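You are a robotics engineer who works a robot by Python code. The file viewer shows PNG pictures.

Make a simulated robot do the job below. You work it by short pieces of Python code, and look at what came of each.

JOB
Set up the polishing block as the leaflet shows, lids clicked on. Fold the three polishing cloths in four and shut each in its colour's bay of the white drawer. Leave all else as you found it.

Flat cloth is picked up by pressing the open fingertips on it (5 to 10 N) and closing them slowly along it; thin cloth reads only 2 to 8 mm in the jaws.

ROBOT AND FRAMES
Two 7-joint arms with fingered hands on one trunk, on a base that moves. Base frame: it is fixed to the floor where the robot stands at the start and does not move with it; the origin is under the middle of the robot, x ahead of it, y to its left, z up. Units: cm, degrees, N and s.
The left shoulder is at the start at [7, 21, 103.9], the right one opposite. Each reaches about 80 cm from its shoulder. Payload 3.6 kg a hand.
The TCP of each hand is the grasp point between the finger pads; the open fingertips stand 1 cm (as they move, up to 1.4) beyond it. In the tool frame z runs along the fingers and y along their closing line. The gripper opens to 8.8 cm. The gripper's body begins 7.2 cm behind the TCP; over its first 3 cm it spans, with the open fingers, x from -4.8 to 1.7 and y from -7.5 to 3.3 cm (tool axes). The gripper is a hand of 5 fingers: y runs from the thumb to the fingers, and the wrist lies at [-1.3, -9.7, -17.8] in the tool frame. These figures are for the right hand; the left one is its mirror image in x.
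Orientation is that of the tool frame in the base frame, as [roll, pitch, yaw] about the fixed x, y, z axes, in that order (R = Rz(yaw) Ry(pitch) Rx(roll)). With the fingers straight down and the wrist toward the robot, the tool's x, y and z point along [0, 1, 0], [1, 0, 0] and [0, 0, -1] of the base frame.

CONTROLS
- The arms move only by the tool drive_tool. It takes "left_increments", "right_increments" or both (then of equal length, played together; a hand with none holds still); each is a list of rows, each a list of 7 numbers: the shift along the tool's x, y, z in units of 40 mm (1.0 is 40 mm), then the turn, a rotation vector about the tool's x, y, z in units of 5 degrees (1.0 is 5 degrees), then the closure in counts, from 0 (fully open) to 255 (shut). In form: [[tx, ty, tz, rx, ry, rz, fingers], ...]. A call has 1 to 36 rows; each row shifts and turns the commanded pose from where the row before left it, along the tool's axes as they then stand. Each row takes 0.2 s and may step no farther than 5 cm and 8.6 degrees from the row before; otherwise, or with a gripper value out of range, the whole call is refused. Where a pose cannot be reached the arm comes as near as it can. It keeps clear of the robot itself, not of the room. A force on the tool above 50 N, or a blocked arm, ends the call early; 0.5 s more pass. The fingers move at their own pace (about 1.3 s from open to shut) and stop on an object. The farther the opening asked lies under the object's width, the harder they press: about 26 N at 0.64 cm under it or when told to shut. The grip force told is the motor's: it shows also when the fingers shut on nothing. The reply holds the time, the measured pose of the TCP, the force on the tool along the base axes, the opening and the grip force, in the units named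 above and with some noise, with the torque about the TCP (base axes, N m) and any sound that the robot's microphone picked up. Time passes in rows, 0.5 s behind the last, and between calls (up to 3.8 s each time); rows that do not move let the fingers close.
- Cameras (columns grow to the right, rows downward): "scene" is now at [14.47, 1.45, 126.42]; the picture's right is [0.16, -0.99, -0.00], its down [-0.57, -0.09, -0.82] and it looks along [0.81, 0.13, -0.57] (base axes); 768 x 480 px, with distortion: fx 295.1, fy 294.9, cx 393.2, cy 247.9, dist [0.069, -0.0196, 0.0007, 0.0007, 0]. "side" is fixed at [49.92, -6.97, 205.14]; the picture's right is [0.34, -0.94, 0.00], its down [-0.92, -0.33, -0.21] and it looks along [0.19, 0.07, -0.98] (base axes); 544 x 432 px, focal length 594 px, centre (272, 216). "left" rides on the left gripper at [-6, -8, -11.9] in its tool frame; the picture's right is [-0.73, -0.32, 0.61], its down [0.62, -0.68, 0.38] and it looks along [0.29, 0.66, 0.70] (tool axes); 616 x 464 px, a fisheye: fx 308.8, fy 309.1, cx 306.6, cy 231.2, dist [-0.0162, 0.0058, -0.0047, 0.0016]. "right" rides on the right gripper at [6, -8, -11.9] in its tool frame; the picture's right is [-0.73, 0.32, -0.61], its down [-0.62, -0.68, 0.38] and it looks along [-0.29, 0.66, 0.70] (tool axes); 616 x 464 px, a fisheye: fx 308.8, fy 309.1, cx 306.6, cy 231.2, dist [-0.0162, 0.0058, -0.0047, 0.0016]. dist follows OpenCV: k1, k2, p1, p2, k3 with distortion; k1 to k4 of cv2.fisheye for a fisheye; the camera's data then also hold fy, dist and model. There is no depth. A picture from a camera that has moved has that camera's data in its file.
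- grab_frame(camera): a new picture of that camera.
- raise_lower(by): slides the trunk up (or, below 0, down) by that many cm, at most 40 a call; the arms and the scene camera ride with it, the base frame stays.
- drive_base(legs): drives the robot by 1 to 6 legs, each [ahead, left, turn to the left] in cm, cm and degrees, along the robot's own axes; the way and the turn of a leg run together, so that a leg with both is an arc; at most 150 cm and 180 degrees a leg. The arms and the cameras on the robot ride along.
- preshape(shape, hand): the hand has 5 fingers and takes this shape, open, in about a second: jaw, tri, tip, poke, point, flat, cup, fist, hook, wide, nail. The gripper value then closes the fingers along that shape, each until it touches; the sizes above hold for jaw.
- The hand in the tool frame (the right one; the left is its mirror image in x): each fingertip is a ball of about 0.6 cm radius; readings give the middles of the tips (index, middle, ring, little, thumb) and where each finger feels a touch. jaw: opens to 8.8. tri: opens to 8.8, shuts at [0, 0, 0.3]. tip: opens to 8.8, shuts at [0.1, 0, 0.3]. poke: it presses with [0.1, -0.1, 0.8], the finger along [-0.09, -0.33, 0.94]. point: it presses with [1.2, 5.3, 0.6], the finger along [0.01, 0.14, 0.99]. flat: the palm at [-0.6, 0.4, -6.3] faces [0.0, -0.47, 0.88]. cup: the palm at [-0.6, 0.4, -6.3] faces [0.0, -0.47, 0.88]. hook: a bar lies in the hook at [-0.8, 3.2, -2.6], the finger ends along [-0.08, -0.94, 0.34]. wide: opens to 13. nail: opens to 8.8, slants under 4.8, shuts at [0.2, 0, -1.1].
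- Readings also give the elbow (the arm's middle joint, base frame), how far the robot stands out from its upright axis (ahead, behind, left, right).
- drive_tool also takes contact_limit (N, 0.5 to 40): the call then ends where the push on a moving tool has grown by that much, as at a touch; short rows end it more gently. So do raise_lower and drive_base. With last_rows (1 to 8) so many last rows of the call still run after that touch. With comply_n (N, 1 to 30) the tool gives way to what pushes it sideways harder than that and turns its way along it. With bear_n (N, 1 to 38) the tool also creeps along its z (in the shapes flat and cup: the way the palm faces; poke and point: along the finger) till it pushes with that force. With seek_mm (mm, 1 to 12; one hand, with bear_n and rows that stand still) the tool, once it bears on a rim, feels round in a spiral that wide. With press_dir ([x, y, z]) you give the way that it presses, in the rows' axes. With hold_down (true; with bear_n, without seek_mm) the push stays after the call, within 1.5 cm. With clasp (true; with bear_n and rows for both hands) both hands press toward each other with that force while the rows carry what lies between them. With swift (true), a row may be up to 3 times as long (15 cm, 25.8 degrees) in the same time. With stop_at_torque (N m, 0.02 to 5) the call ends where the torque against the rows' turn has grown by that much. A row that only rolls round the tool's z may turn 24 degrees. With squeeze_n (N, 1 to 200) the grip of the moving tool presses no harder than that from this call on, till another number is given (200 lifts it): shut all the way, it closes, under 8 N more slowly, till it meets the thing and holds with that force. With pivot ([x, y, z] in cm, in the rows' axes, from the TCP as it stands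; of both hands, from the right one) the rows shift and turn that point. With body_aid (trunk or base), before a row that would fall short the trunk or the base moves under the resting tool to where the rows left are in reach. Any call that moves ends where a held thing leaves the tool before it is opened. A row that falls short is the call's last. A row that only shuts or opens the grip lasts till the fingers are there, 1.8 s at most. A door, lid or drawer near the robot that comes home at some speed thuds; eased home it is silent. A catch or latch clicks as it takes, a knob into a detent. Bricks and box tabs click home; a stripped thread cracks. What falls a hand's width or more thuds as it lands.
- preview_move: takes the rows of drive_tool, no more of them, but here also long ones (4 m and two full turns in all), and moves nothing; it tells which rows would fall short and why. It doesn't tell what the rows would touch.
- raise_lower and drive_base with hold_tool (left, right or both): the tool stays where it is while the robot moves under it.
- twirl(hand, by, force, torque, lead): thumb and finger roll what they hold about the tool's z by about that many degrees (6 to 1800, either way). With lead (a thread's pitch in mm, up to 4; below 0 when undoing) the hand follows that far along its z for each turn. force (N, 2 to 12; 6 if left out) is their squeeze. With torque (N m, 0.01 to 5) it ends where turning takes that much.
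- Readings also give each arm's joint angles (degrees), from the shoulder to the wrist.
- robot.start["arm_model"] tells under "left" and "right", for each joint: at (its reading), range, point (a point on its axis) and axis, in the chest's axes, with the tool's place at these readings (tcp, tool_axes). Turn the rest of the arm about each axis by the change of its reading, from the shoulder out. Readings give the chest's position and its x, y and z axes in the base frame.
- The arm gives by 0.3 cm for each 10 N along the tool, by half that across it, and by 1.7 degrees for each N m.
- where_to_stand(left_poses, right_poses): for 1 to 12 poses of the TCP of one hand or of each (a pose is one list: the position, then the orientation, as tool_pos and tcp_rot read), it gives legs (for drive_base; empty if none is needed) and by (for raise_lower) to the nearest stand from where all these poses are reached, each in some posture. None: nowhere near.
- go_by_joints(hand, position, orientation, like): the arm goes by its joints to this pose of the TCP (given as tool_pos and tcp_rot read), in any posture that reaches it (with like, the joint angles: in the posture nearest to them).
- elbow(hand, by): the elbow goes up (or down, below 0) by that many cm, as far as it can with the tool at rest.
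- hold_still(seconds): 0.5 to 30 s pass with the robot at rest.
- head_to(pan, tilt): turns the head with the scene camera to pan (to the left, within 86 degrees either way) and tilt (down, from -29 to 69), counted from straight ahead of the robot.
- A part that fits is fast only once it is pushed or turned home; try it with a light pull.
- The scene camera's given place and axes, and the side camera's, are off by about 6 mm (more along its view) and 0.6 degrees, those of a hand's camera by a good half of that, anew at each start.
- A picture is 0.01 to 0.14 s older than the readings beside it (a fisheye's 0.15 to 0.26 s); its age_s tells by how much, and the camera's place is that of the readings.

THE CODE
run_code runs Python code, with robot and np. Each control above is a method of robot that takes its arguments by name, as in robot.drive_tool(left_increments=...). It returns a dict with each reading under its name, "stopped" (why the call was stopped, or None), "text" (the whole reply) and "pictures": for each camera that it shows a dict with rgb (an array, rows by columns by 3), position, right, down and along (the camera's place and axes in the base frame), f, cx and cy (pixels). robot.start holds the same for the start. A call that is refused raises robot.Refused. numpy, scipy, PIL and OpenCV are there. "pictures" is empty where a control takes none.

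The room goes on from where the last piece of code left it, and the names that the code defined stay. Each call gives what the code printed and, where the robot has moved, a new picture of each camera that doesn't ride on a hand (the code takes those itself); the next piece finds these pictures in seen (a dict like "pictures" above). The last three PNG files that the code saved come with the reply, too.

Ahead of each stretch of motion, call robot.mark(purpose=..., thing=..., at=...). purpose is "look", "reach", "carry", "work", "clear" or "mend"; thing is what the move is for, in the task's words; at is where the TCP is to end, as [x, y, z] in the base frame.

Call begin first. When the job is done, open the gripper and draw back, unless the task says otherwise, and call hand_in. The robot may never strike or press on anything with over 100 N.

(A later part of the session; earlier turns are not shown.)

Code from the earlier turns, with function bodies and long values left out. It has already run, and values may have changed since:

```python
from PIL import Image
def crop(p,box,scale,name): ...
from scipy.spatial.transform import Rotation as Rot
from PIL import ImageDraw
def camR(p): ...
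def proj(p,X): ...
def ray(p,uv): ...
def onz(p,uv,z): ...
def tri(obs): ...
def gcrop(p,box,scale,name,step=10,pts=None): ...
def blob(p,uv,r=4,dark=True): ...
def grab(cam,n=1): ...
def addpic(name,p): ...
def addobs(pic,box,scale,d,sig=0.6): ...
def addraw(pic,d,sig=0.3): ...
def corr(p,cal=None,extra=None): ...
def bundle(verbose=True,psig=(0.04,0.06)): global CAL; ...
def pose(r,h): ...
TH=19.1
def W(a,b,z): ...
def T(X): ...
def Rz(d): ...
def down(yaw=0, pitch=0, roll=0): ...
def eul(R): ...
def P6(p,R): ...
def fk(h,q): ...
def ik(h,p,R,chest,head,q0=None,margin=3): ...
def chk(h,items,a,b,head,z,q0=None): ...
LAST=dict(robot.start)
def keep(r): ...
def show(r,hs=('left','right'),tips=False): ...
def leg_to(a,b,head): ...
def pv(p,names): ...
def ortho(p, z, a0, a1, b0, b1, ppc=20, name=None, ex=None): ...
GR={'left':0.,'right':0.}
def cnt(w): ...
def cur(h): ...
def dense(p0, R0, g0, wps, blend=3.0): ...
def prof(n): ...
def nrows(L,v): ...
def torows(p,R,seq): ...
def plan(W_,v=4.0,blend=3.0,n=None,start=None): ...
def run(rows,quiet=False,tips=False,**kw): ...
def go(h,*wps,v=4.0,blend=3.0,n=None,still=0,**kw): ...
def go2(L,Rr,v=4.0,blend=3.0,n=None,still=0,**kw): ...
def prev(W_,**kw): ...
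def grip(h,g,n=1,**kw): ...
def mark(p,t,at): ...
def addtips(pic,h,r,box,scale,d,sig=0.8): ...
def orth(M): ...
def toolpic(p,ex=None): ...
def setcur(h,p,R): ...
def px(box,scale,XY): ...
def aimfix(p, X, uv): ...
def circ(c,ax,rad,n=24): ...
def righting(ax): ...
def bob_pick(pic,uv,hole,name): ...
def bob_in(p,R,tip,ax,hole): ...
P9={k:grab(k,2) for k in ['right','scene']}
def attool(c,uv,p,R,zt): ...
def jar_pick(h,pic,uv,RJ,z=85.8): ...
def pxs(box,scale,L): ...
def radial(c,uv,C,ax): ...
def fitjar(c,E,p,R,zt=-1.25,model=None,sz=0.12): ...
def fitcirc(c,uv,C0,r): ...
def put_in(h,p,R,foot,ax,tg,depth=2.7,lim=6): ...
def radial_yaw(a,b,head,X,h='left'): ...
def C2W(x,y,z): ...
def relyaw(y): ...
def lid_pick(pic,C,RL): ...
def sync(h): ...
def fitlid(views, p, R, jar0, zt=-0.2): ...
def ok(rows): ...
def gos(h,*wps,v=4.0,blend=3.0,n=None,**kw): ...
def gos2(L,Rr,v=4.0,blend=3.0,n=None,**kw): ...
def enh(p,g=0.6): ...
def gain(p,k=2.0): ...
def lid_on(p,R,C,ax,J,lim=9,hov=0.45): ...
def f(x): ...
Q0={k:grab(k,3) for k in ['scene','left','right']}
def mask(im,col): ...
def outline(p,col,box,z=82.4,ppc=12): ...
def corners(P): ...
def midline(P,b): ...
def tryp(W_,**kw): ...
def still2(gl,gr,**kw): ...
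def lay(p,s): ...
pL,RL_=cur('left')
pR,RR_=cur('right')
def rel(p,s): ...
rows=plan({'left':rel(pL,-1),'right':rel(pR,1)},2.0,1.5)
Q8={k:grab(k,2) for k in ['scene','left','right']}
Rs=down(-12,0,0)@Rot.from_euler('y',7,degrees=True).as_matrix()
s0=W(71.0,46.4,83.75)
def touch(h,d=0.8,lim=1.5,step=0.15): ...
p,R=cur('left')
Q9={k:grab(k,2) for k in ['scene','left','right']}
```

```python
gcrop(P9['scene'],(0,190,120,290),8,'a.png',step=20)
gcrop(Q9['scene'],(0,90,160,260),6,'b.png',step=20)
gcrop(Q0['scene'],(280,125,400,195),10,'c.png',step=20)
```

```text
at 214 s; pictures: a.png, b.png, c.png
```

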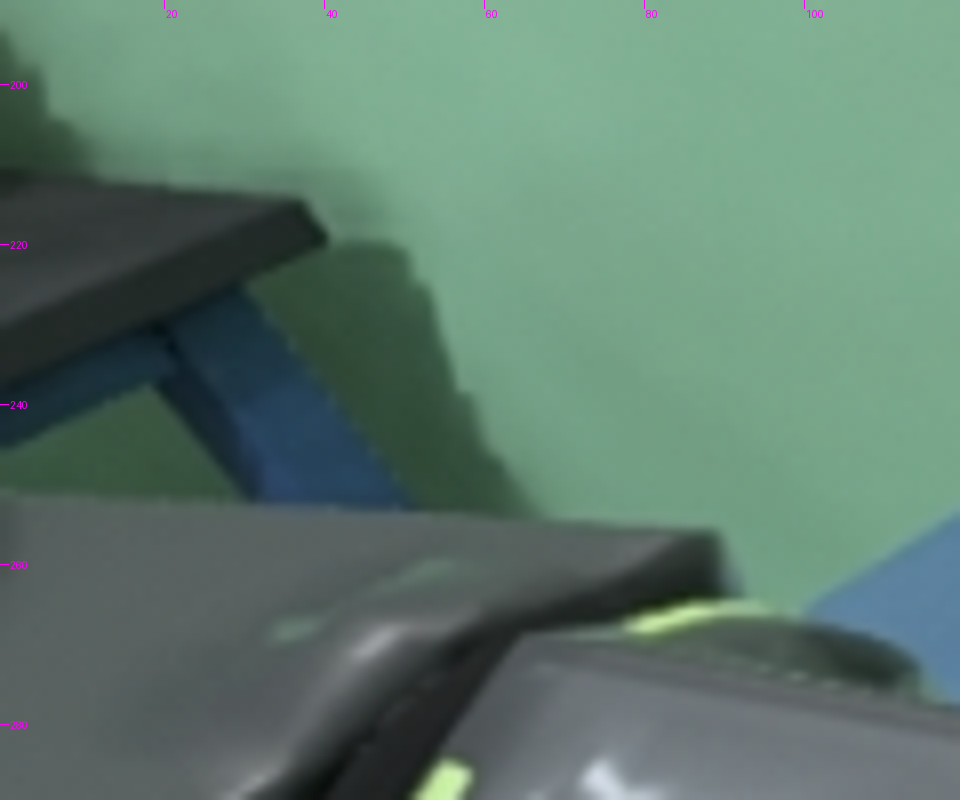

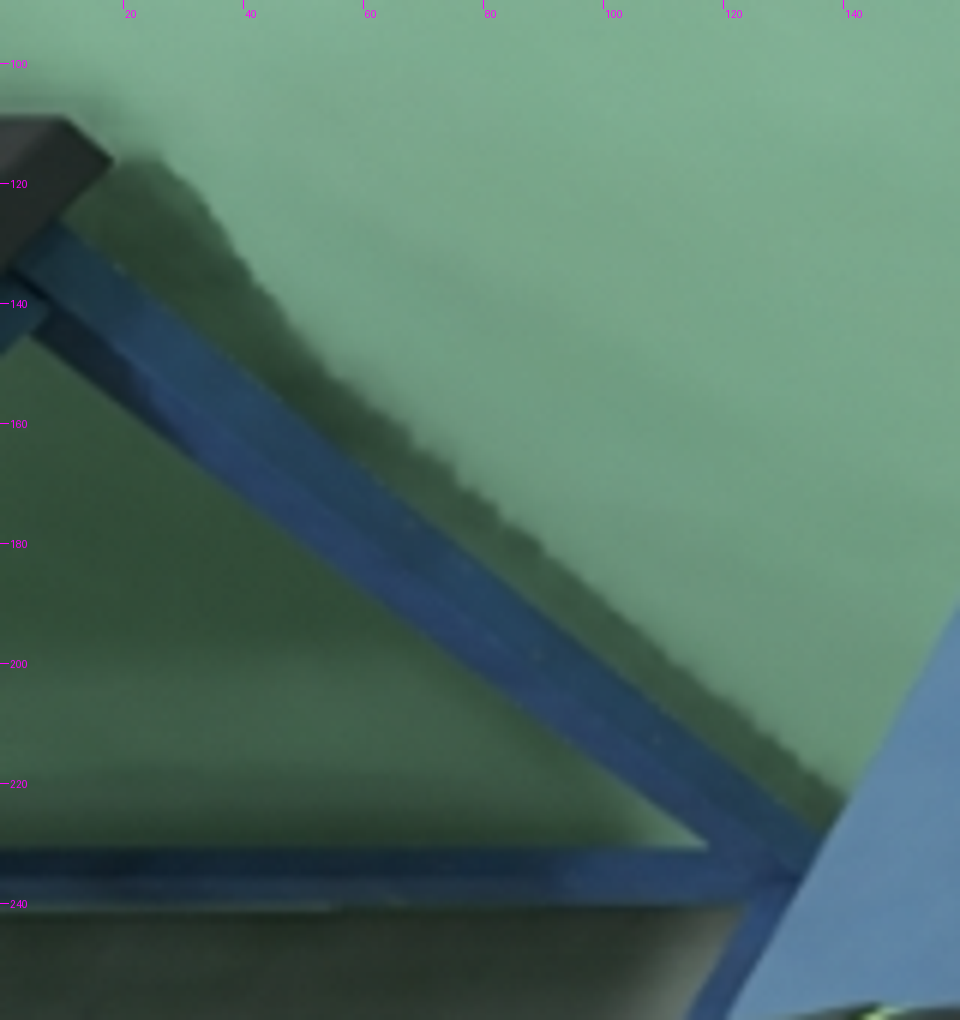

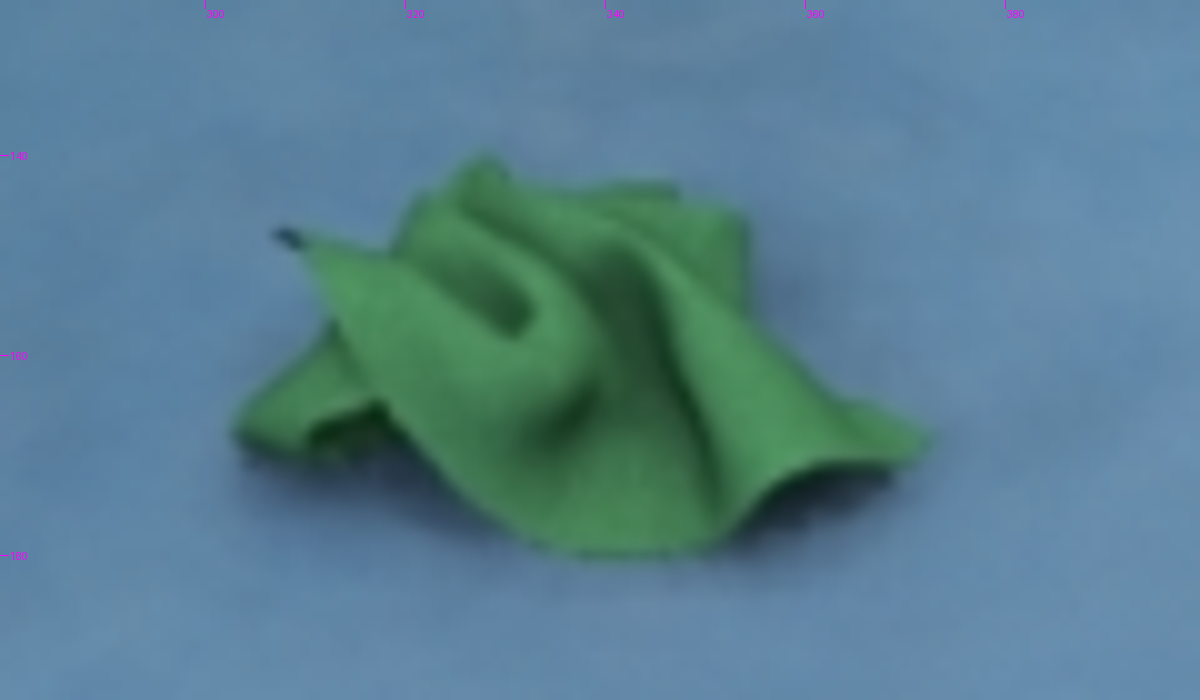

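```python
X,e=tri([(corr(P9['scene']),px((0,190),8,(304,199))),(corr(Q9['scene']),px((0,90),6,(64,117)))]); print('other table corner',T(X),e)
p,R=cur('left')
mark('clear','red cloth',p+[0,0,9])
r=gos('left',(p+[0,0,3],None,None),(W(68,52,92.5),down(-10),cnt(7)),v=3,quiet=True)
mark('reach','yellow cloth',W(73.5,70.7,83.3))
lg=leg_to(24.5,70.7,0); print(lg)
r=keep(robot.drive_base(legs=[lg])); show(r); print(T(r['robot x, y, heading']),r['robot x, y, heading'][2]-TH)
Y0={k:grab(k,2) for k in ['scene','left','right']}
for k in Y0:
    P,A=outline(Y0[k],'yellow',(52,95,52,92)); print(k,corners(P),A)
P,A=outline(Q0['scene'],'yellow',(52,95,52,92)); print(corners(P),midline(P,60.2),midline(P,81))
ortho(Y0['scene'],82.3,52,120,20,100,13,'a.png');
```

```text
other table corner [129.11 156.18  79.76] [array([0. , 0.4]), array([-0.3, -0.6])]
[-0.34656893007004325, 33.011160833816376, 1.2000000000000028]
t 218.2 stopped None
  left T [67.63 85.73 92.21] rot [ 0.  -0.2  8.5] F [ 0.35 -0.23  0.2 ] M [ 0.02 -0.01 -0.02] w 7.28 gf 0.1 q [54.0, 57.5, -76.3, 133.5, 30.3, -75.3, 69.3]
  right T [66.14 53.49 93.66] rot [-10.6   2.1 -21.4] F [0.1  0.28 0.1 ] M [-0.02 -0.02  0.03] w 6.06 gf 0.1 q [63.5, 70.5, -91.6, 140.0, 19.2, -54.8, 69.2]
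[24.52 70.22 19.4 ] 0.29999999999999716
scene {'FL': array([87.33, 83.75]), 'FR': array([85.92, 56.67]), 'NL': array([59.92, 85.25]), 'NR': array([58.67, 58.17])} 749.0138888888889
left {'FL': array([87.83, 84.25]), 'FR': array([86.42, 56.67]), 'NL': array([59.92, 85.83]), 'NR': array([63.75, 57.92])} 741.5243055555555
right {'FL': array([87.5 , 84.25]), 'FR': array([86.17, 56.67]), 'NL': array([59.92, 85.67]), 'NR': array([58.67, 58.08])} 759.7673611111111
{'FL': array([86.5 , 81.17]), 'FR': array([86.17, 56.5 ]), 'NL': array([60., 85.]), 'NR': array([58.92, 57.67])} (np.float64(72.625), np.float64(27.416666666666664)) (np.float64(73.375), np.float64(26.75))
at 218 s; pictures: scene, side, a.png
```

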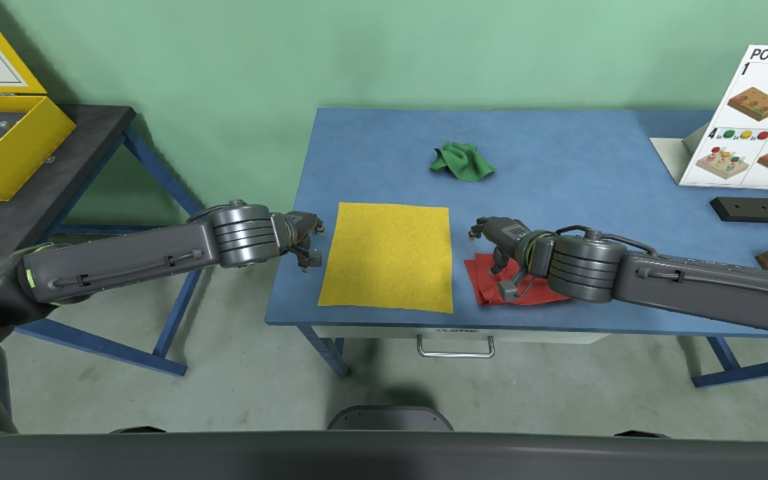

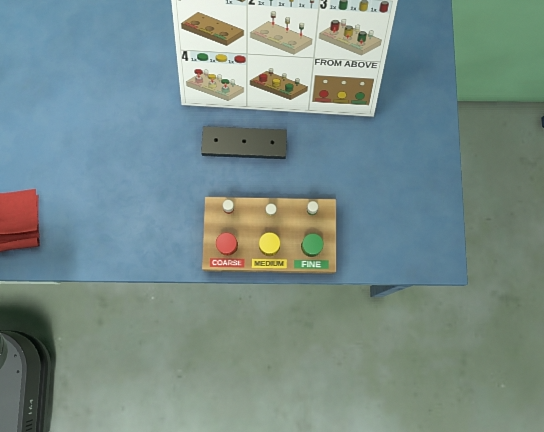

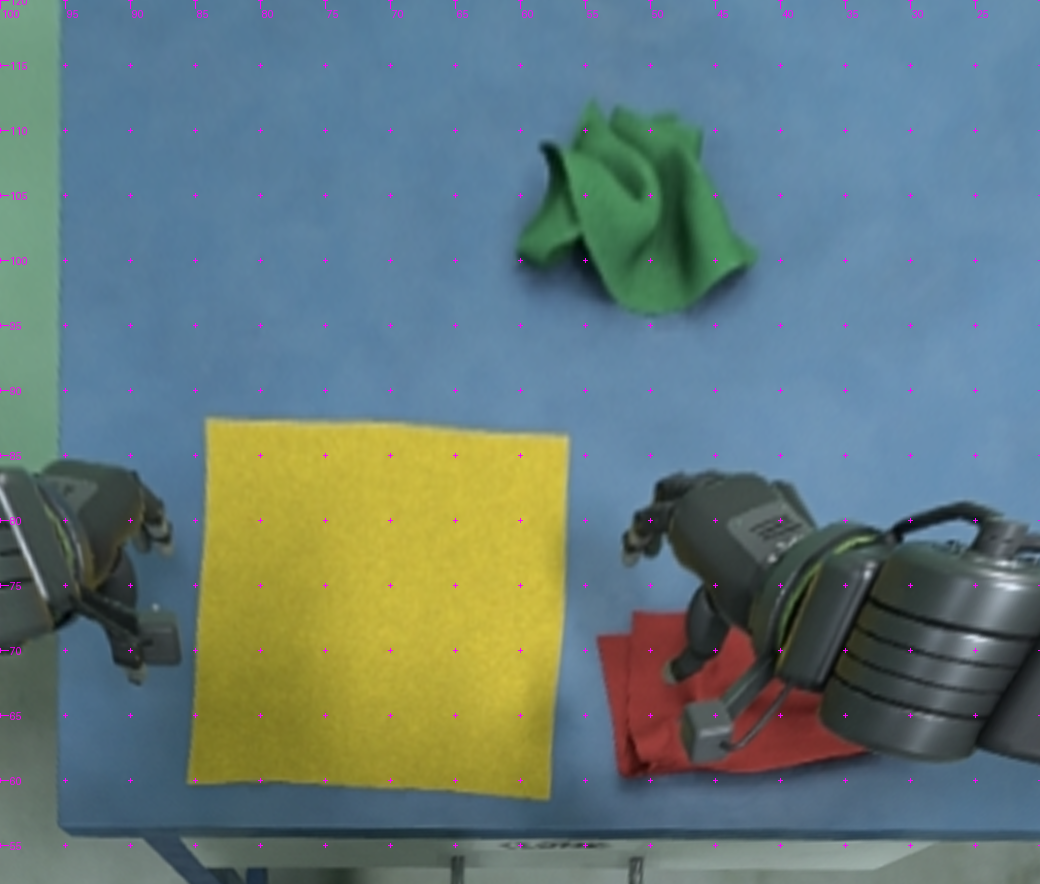

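```python
Y1=grab('scene',3); S1=grab('side',2)
gcrop(Y1,(0,0,768,480),1.6,'a.png',step=50)
gcrop(S1,(0,0,544,432),2,'b.png',step=50)
ortho(Y1,82.4,52,120,15,97,12,'c.png')
for h in ['left','right']:
    p,R=cur(h); print(h,T(p).round(1),relyaw(R),GR[h])
print(LAST['text'])
```

```text
left [67.6 85.7 92.2] [[ 0.12  1.28  0.3 ]
 [ 1.28  0.48  0.3 ]
 [ 0.3   0.3  -0.7 ]] 52.15909090909092
right [66.1 53.5 93.7] [[-0.35  1.05  0.44]
 [ 1.06  0.94  0.42]
 [ 0.3   0.49 -0.68]] 81.13636363636365
time: 218.2
left_tool_pos: [35.85, 103.14, 92.21]
left_tcp_rot: [-180.0, 0.2, 100.6]
left_ft_force: [0.4, -0.1, 0.2]
left_ft_torque: [0.02, 0.0, -0.02]
left_grip_width: 7.28
left_grip_force: 0.1
left_shape: jaw
left_fingertips: [[-0.51, 4.1, 0.38], [0.86, 4.09, 0.4], [2.3, 4.13, 0.01], [3.58, 4.11, -1.27], [0.01, -4.2, 0.32]]
left_joint angles: [54.0, 57.5, -76.3, 133.5, 30.3, -75.3, 69.3]
left_elbow: [6.43, 124.71, 111.28]
right_tool_pos: [45.0, 72.19, 93.66]
right_tcp_rot: [169.3, -0.1, 130.6]
right_ft_force: [0.0, 0.3, 0.1]
right_ft_torque: [-0.01, -0.02, 0.03]
right_grip_width: 6.06
right_grip_force: 0.1
right_shape: jaw
right_fingertips: [[0.45, 3.57, 0.41], [-0.89, 3.67, 0.32], [-2.29, 3.56, 0.08], [-3.56, 3.72, -1.11], [-0.02, -3.58, 0.26]]
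right_joint angles: [63.5, 70.5, -91.6, 140.0, 19.2, -54.8, 69.2]
right_elbow: [34.11, 34.48, 116.05]
trunk travel left (down, up): [-75.2, 18.8]
robot x, y, heading: [0.19, 74.38, 19.4]
stands out: [49.3, 26.7, 52.1, 54.9]
chest position: [0.52, 74.46, 121.65]
chest axes: [[0.943, 0.3329, -0.0021], [-0.3329, 0.943, -0.0006], [0.0017, 0.0013, 1.0]]
head pan, tilt: [0.1, 58.0]
at 218 s; pictures: a.png, b.png, c.png
```

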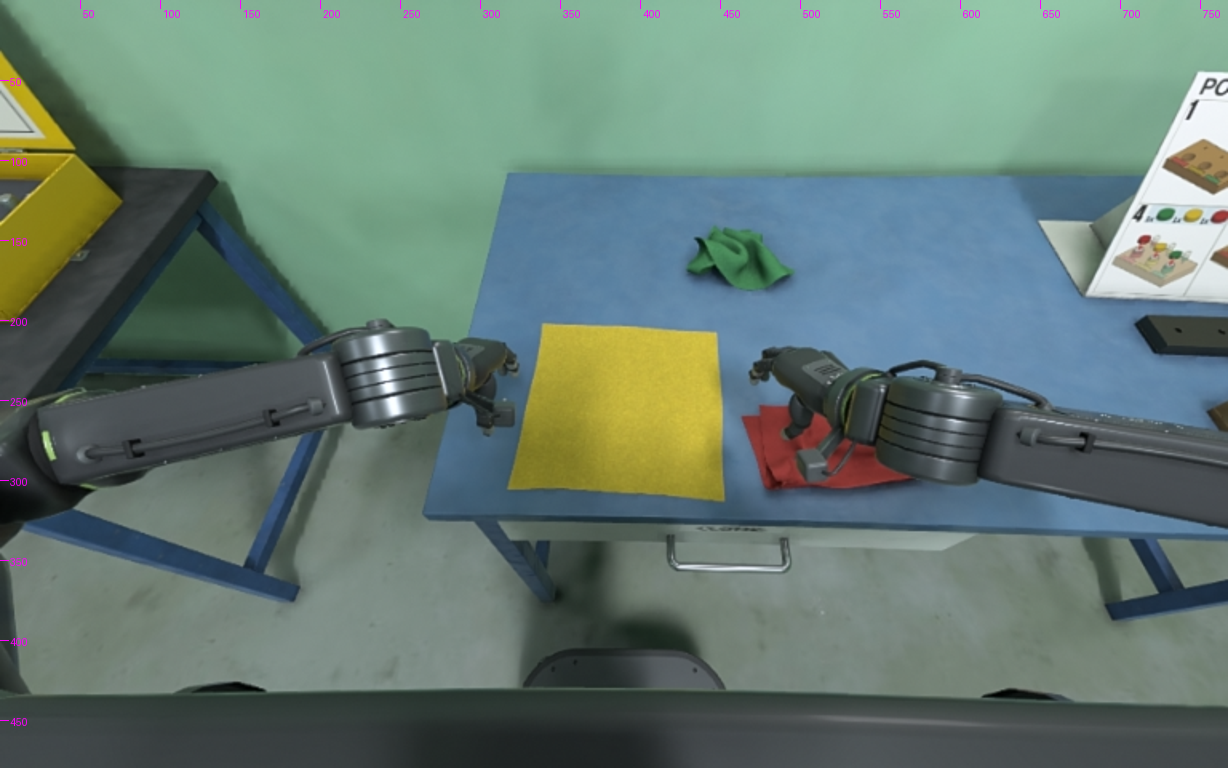

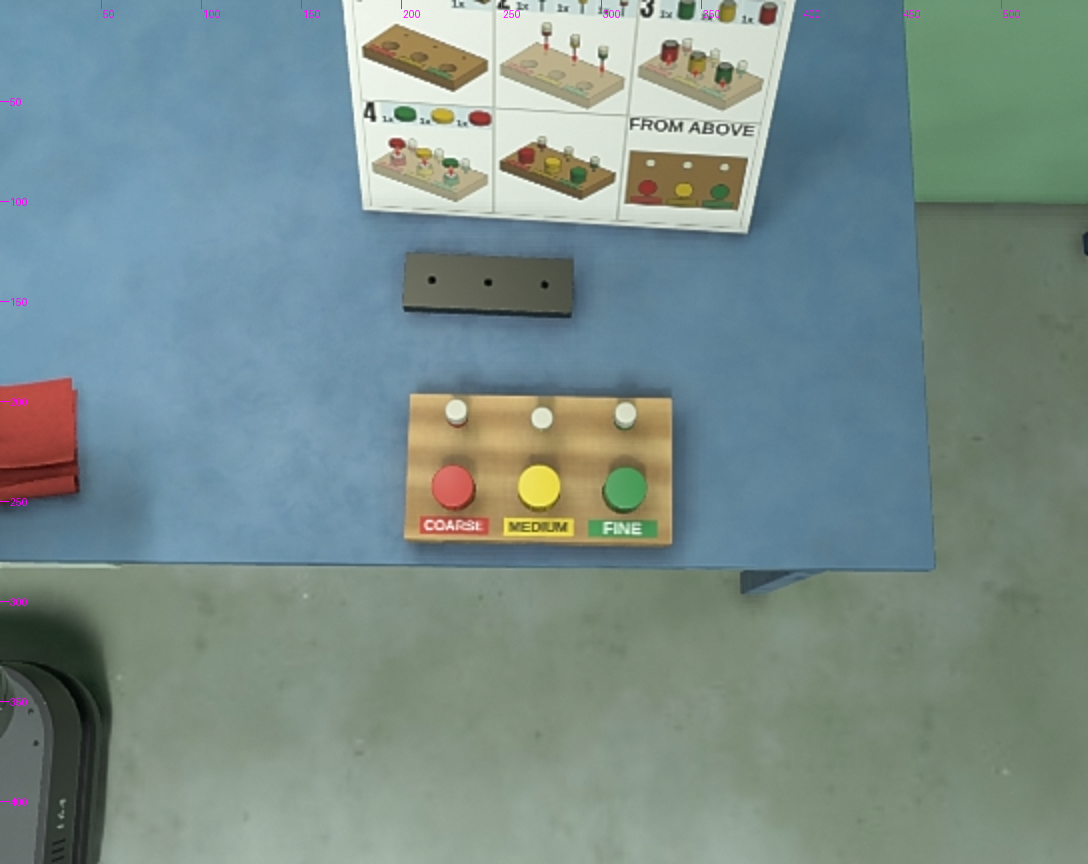

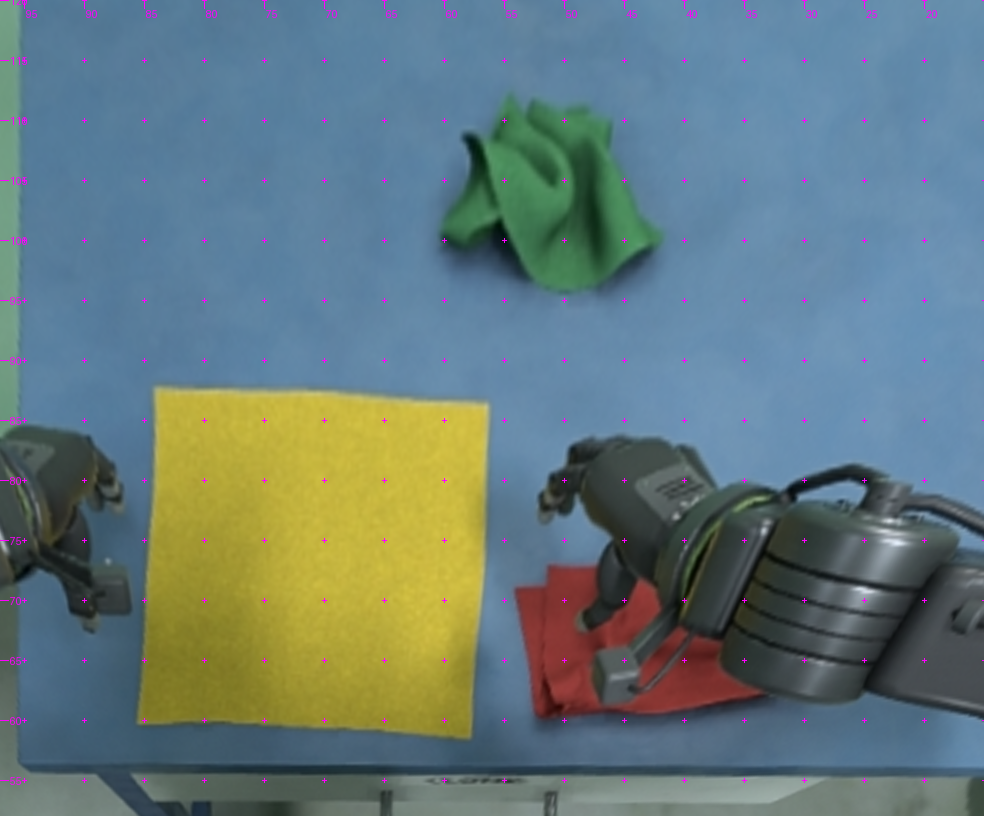

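```python
names=[k for k,v in globals().items() if isinstance(v,dict) and 'rgb' in v]
print([(k,globals()[k].get('cam')) for k in names])
ims=[]
for k in ['Q5','Q6','Q7','Q8','Q9']:
    if k in names and globals()[k].get('cam')=='scene':
        ims.append(ortho(globals()[k],82.6,54,90,18,58,14))
        print(k)
Image.fromarray(np.hstack(ims[-3:])).save('a.png')
Image.fromarray(np.hstack(ims[:2])).save('b.png')
```

```text
[('sd', 'side'), ('P2', 'right'), ('q', 'left'), ('pic', 'left'), ('cr', 'right'), ('cl', 'left'), ('c', 'left'), ('c2', 'left'), ('cs', 'scene'), ('im', 'left'), ('pg', 'left'), ('cl0', 'left'), ('cr0', 'right'), ('c15', 'right'), ('Y1', 'scene'), ('S1', 'side')]
Traceback (most recent call last):
  File "code86", line 8, in <module>
    Image.fromarray(np.hstack(ims[-3:])).save('a.png')
                    ~~~~~~~~~^^^^^^^^^^
ValueError: need at least one array to concatenate
at 218 s; pictures: none, as the robot has not moved
```

```python
def sheet(ks,cam,name,sc=1.0,box=None):
    ims=[]
    for k in ks:
        im=Image.fromarray(globals()[k][cam]['rgb'])
        if box: im=im.crop(box)
        im=im.resize((int(im.width*sc),int(im.height*sc)),Image.BICUBIC); ImageDraw.Draw(im).text((4,4),k,fill=(255,0,255)); ims.append(np.array(im))
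    while len(ims)%3: ims.append(ims[0]*0)
    Image.fromarray(np.vstack([np.hstack(ims[i:i+3]) for i in range(0,len(ims),3)])).save(name)
ks=['Q1','Q2','Q3','Q4','Q5','Q6','Q7','Q8','Q9']
sheet(ks,'scene','a.png',2.2,(280,170,520,340))
sheet(ks,'left','b.png',0.85)
sheet(ks,'right','c.png',0.85)
```

```text
at 218 s; pictures: a.png, b.png, c.png
```

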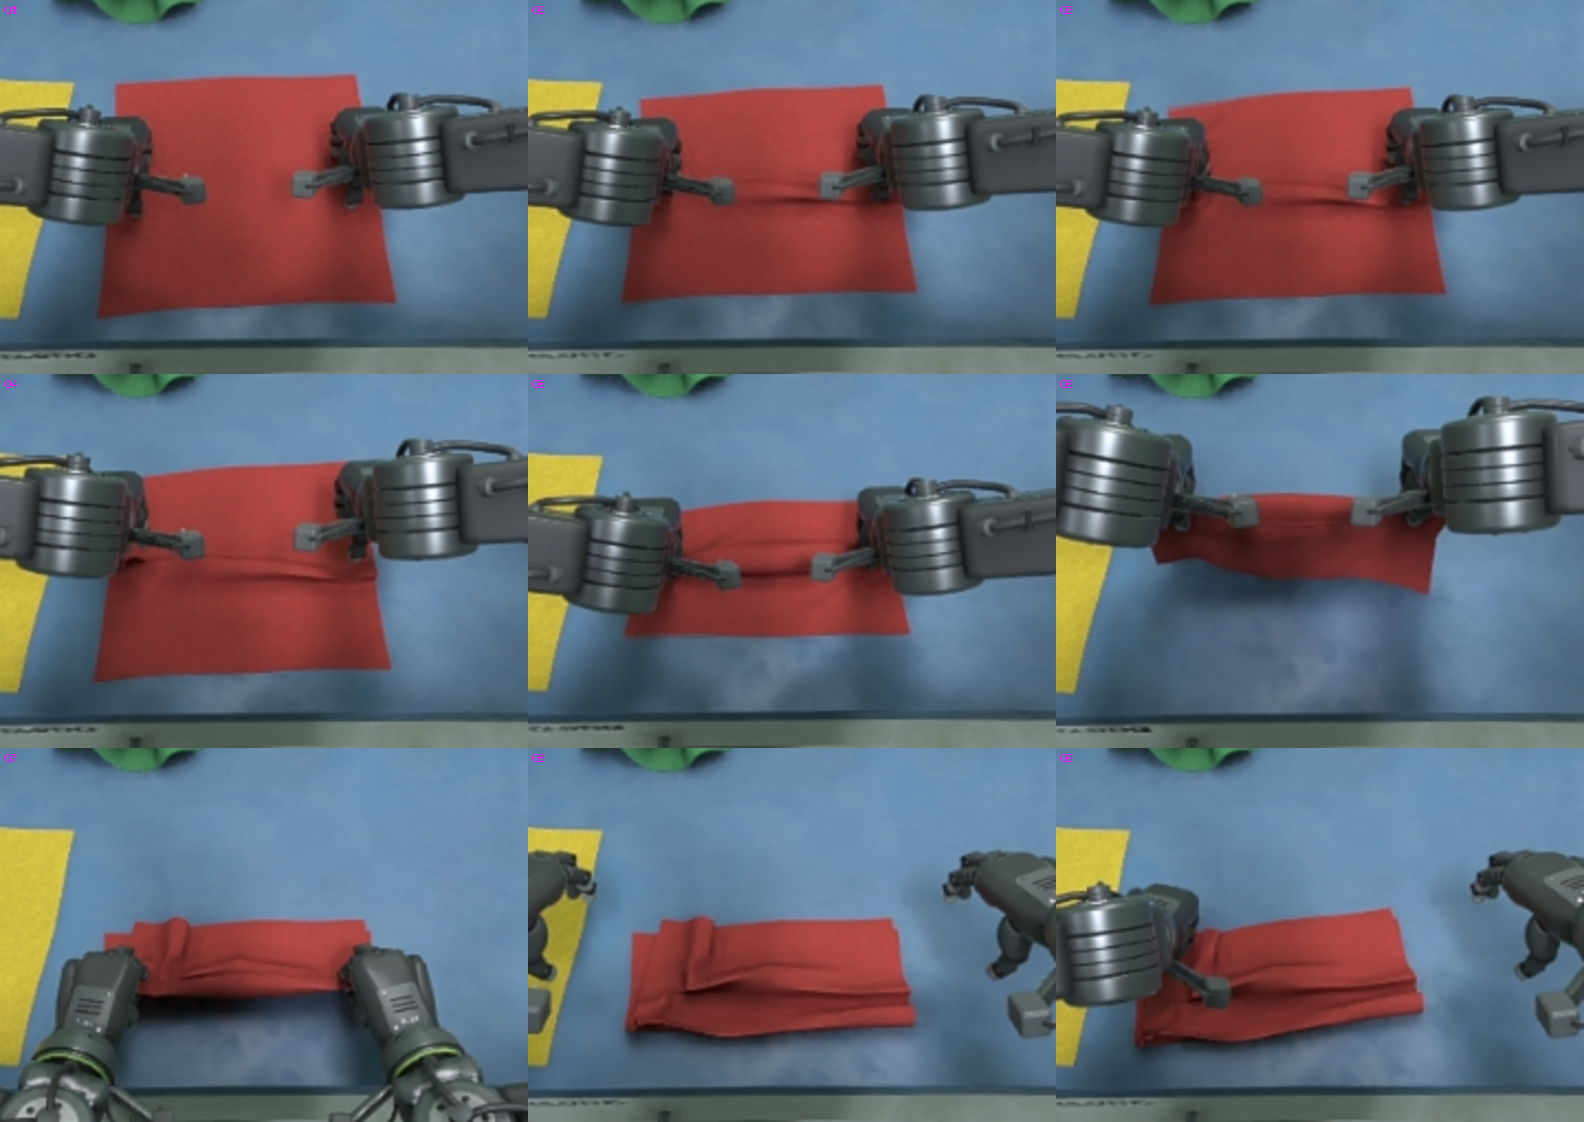

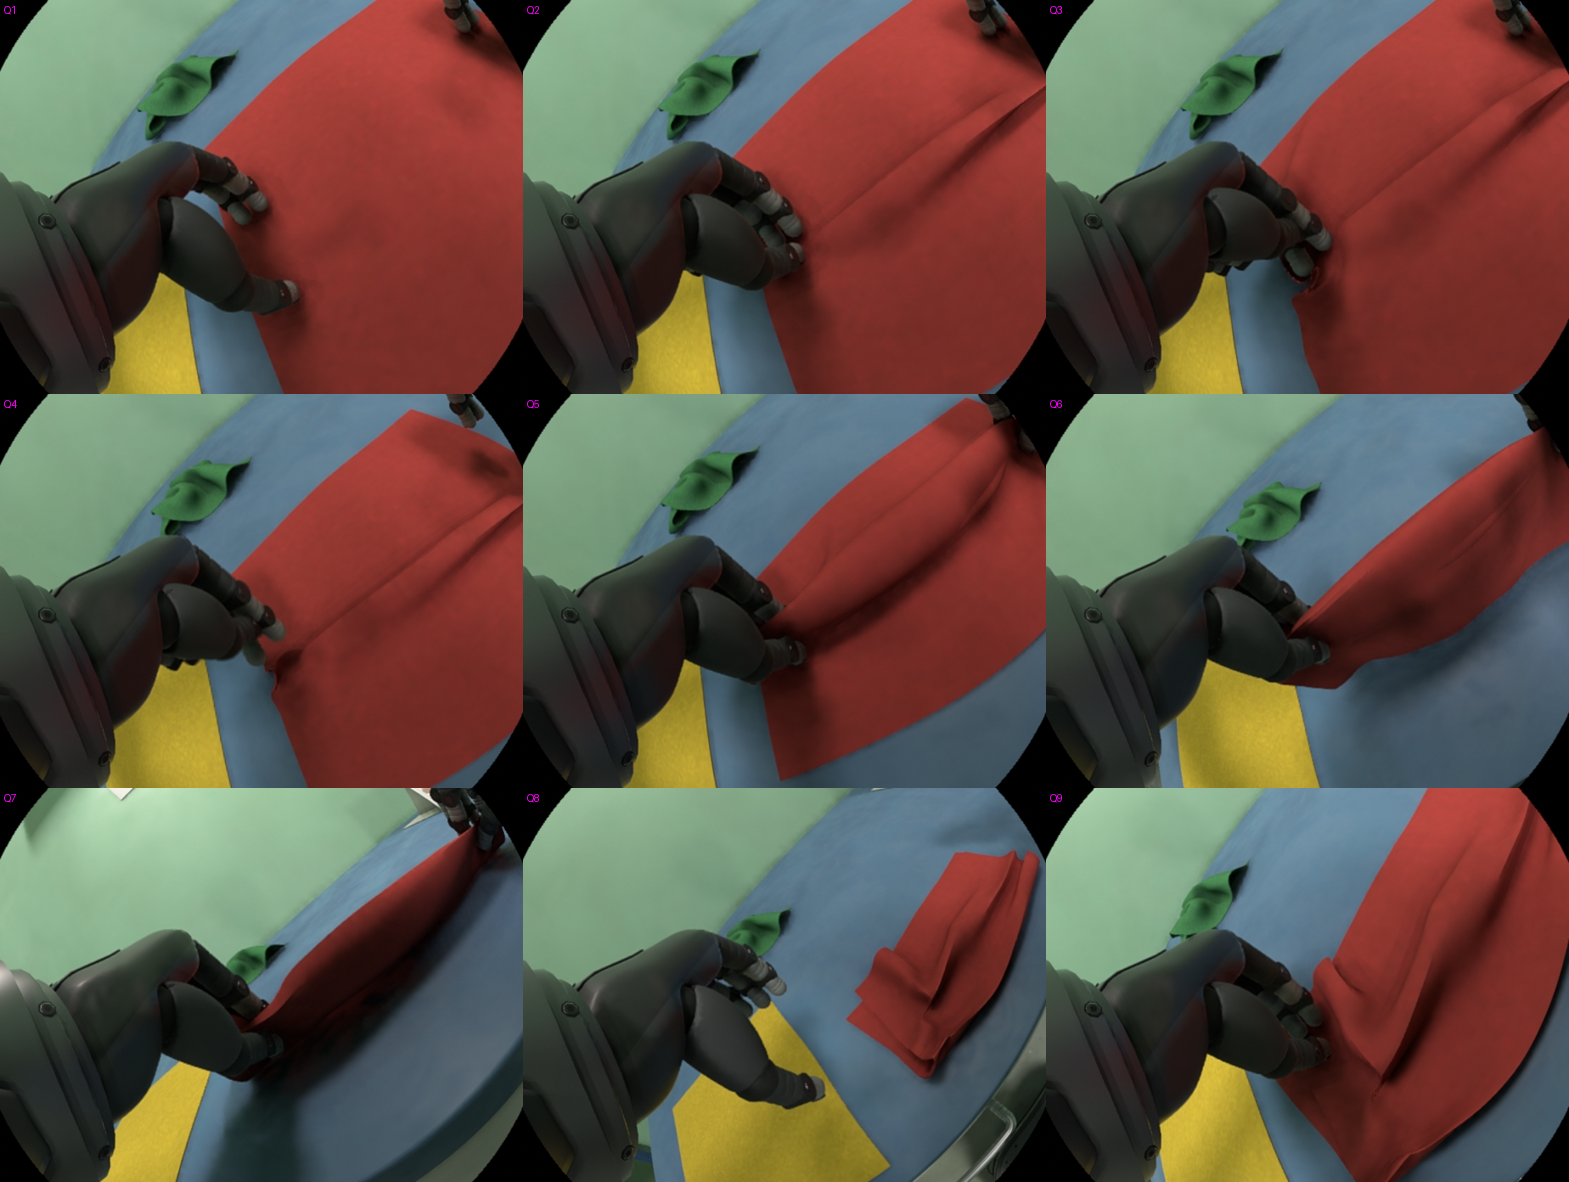

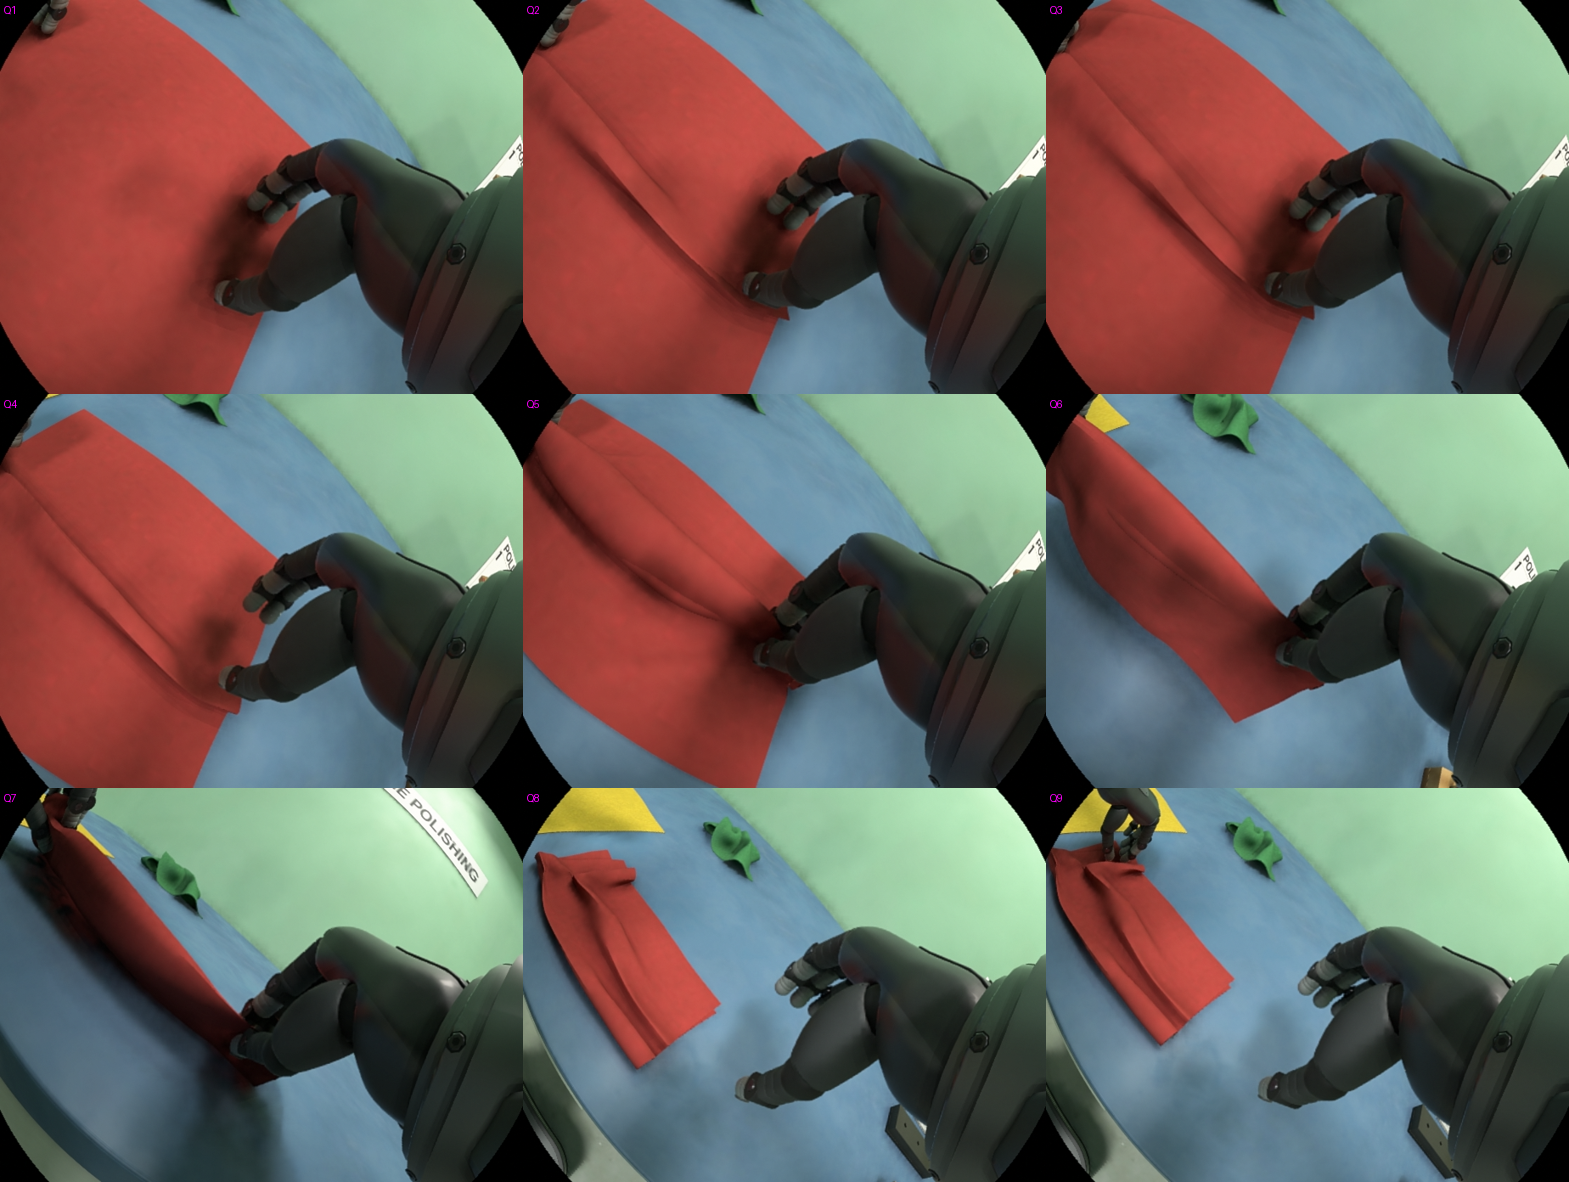

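```python
Py,ar=outline(Y1,'yellow',(55,92,54,92)); print(corners(Py),ar)
for b in (81.4,60.3): print(midline(Py,b))
aL=midline(Py,81.4)[0]+0.3; aR=midline(Py,60.3)[0]+0.3
Rp=down(-2.6,1.3); g=cnt(7.2)
mark('reach','yellow polishing cloth',W(aL,81.4,83.3))
L=[(W(aL,81.4,87.5),Rp,g),(W(aL,81.4,83.6),Rp,g)]
Rr=[(W(aR,60.3,87.5),Rp,g),(W(aR,60.3,83.6),Rp,g)]
print(tryp({'left':L,'right':Rr}))
r=gos2(L,Rr,v=3.0,blend=2.5)
for h in ['left','right']:
    sync(h); p,R=cur(h); print(h,T(p).round(2),np.degrees(Rot.from_matrix(Rp.T@R).as_rotvec()).round(1))
```

```text
{'FL': array([87.33, 83.75]), 'FR': array([85.92, 56.67]), 'NL': array([59.92, 85.25]), 'NR': array([58.67, 58.17])} 749.0
(np.float64(73.625), np.float64(27.416666666666664))
(np.float64(72.54166666666666), np.float64(27.58333333333333))
every row is in reach
t 220.5 stopped None
  left T [74.04 81.37 83.52] rot [-1.4 -0.   2.6] F [0.03 0.09 0.1 ] M [ 0.03 -0.03  0.02] w 7.36 gf 0.1 q [48.7, 40.4, -79.2, 110.2, 18.4, -70.9, 73.3]
  right T [72.94 60.37 83.62] rot [-1.1 -0.2  2.7] F [-0.54 -0.03 -0.5 ] M [ 0.01  0.05 -0.03] w 7.29 gf 0.1 q [57.2, 38.5, -90.6, 111.5, 19.2, -75.8, 87.3]
  > left joints allow a turn about the tool's z of: [170.0, -10.0]
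  > right joints allow a turn about the tool's z of: [10.0, -60.0]
left [73.96 81.39 83.51] [-0.1  0.   0.1]
right [72.99 60.37 83.52] [ 0.2 -0.1  0.1]
at 221 s; pictures: scene, side
```

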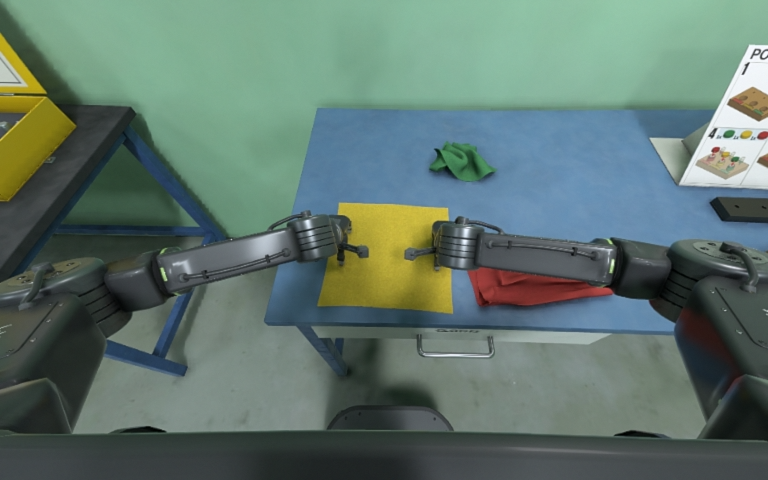

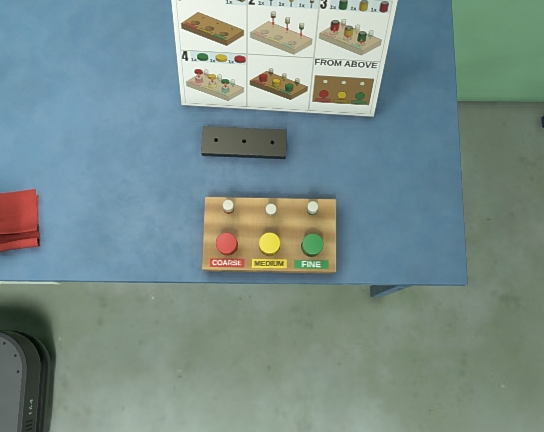

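```python
g=GR['left']
r=still2([g]*5,[g]*5,bear_n=6.5,tips=True)
print(r['text'][:1500])
```

```text
t 221.8 stopped None
  left T [73.99 81.39 83.1 ] rot [-1.3 -0.   2.8] F [ 0.31 -0.64  5.7 ] M [0.04 0.1  0.04] w 6.94 gf 0.0 q [48.2, 39.9, -79.3, 109.0, 18.0, -70.2, 73.3]
   tips [[-0.51, 4.16, 0.21], [0.99, 4.14, 0.25], [2.32, 4.1, 0.03], [3.58, 4.11, -1.27], [-0.05, -4.31, 0.2]]
  right T [72.97 60.25 83.09] rot [-1.1 -0.1  2.9] F [0.93 0.84 6.8 ] M [-0.    0.17 -0.02] w 7.28 gf 0.0 q [56.6, 38.2, -90.6, 110.4, 18.9, -75.0, 87.2]
   tips [[0.46, 4.15, 0.36], [-0.88, 4.24, 0.3], [-2.34, 4.19, 0.14], [-3.62, 4.14, -1.31], [-0.03, -4.27, 0.29]]
  > left_mean force: [0.26, 0.16, 2.49]
  > right_mean force: [-0.09, 0.48, 2.59]
  > left joints allow a turn about the tool's z of: [60.0, -10.0]
  > right joints allow a turn about the tool's z of: [10.0, -60.0]
time: 221.8
left_tool_pos: [43.28, 101.12, 83.1]
left_tcp_rot: [178.7, 0.0, 106.3]
left_ft_force: [0.5, -0.5, 5.7]
left_mean force: [0.26, 0.16, 2.49]
left_ft_torque: [0.0, 0.11, 0.04]
left_grip_width: 6.94
left_grip_force: 0.0
left_shape: jaw
left_fingertips: [[-0.51, 4.16, 0.21], [0.99, 4.14, 0.25], [2.32, 4.1, 0.03], [3.58, 4.11, -1.27], [-0.05, -4.31, 0.2]]
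left_joint angles: [48.2, 39.9, -79.3, 109.0, 18.0, -70.2, 73.3]
left_elbow: [12.41, 119.53, 105.37]
right_tool_pos: [49.24, 80.81, 83.09]
right_tcp_rot: [178.9, 0.1, 106.2]
right_ft_force: [0.6, 1.1, 6.8]
right_mean force: [-0.09, 0.48, 2.59]
right_ft_torque: [-0.06, 0.16, -0.02]
right_grip_width: 7.28
right_grip_force: 0.0
right_shape: jaw
right_fingertips: [[0.46, 4.15, 0.36], [-0.88, 4.24, 0.3], [-2.34, 4.19, 0.14], [-3.62, 4.14, -1.31], [-0.03, -4.27, 0.29]]
right_joint angles: [56.6, 38.2, -90.6, 110.4, 18.9, -75.0, 87.2]
right_elbow: [39.97, 48.31, 107.16]
left joints allow a turn about the tool's z of: [60.0, -10.0]
right joints allow a turn about the tool's z of: [10.0, -60.0]
trunk travel left (down, up): [-75.2, 18.8]
robot x, y, heading: [0.19, 74.38, 19.4]
stands out: [55.7, 26.7, 45.1, 43.7]
chest position: [0.39, 74.33, 121.55]
chest axes: [[0.943, 0.3328, -0.0015], [-0.3328, 0.943, -0.0001], [0.0013, 0.0006, 1.0]]
head pan, tilt: [0.1, 58.0]
at 222 s; pictures: scene, side
```

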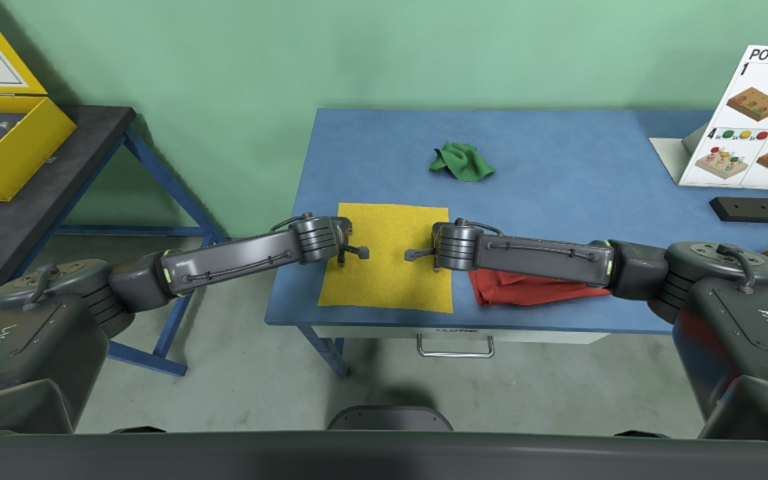

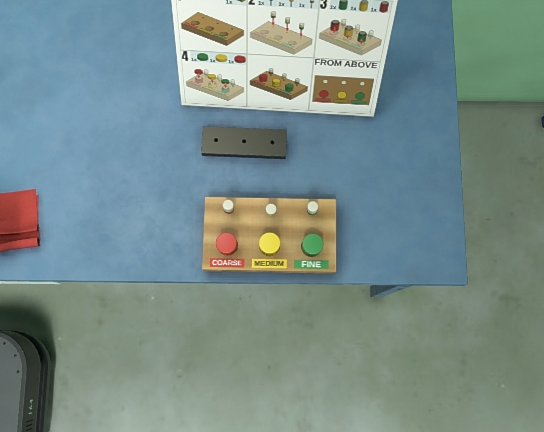

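```python
mark('work','yellow polishing cloth',cur('left')[0])
gl=np.linspace(GR['left'],255,9)[1:]
rows={h:[[0,0,0.005*(i==0),0.1*(i==0),0,0,float(x)] for i,x in enumerate(gl)]+[[0.]*6+[255.]] for h in ['left','right']}
r=run(rows,tips=True)
def snap(): return {c:grab(c,2) for c in ['scene','left','right']}
def views(Q,box=(280,160,520,340),name='a.png'):
    a=Image.fromarray(Q['scene']['rgb']).crop(box); s=464/a.height; a=a.resize((int(a.width*s),464),Image.BICUBIC)
    Image.fromarray(np.hstack([Q['left']['rgb'],np.array(a),Q['right']['rgb']])).save(name)
Y2=snap(); views(Y2)
ortho(Y2['scene'],82.4,54,92,52,92,18,'b.png')
```

```text
t 226.0 stopped stopped in row 9 (left hand): the held thing left the tool; the commanded pose is now the measured one
  left T [74.03 81.32 83.09] rot [-0.8 -0.   2.7] F [-0.06  0.44  6.9 ] M [ 0.03 -0.01 -0.02] w 0.0 gf 0.2 q [48.5, 39.8, -79.1, 108.7, 18.9, -70.2, 72.8]
   tips [[-0.55, 0.43, 0.42], [0.91, 0.36, 0.26], [2.29, -0.11, 0.1], [3.62, -0.01, -0.99], [0.11, -0.22, 0.23]]
  right T [73.09 60.25 83.16] rot [-0.8 -0.   2.8] F [-0.2  -0.88  3.3 ] M [-0.05  0.03 -0.01] w 0.01 gf 0.0 q [56.8, 38.2, -90.3, 110.5, 19.4, -75.0, 86.9]
   tips [[0.62, 0.35, 0.34], [-0.84, 0.63, 0.5], [-2.4, 0.39, 0.01], [-3.59, 0.44, -0.98], [-0.01, -1.29, 0.31]]
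  > left_mean force: [0.65, -0.05, 5.65]
  > right_mean force: [-0.13, 0.21, 6.35]
  > left joints allow a turn about the tool's z of: [170.0, -10.0]
  > right joints allow a turn about the tool's z of: [10.0, -60.0]
  > stopped in row 9 (left hand): the held thing left the tool; the commanded pose is now the measured one
at 229 s; pictures: scene, side, a.png, b.png
```

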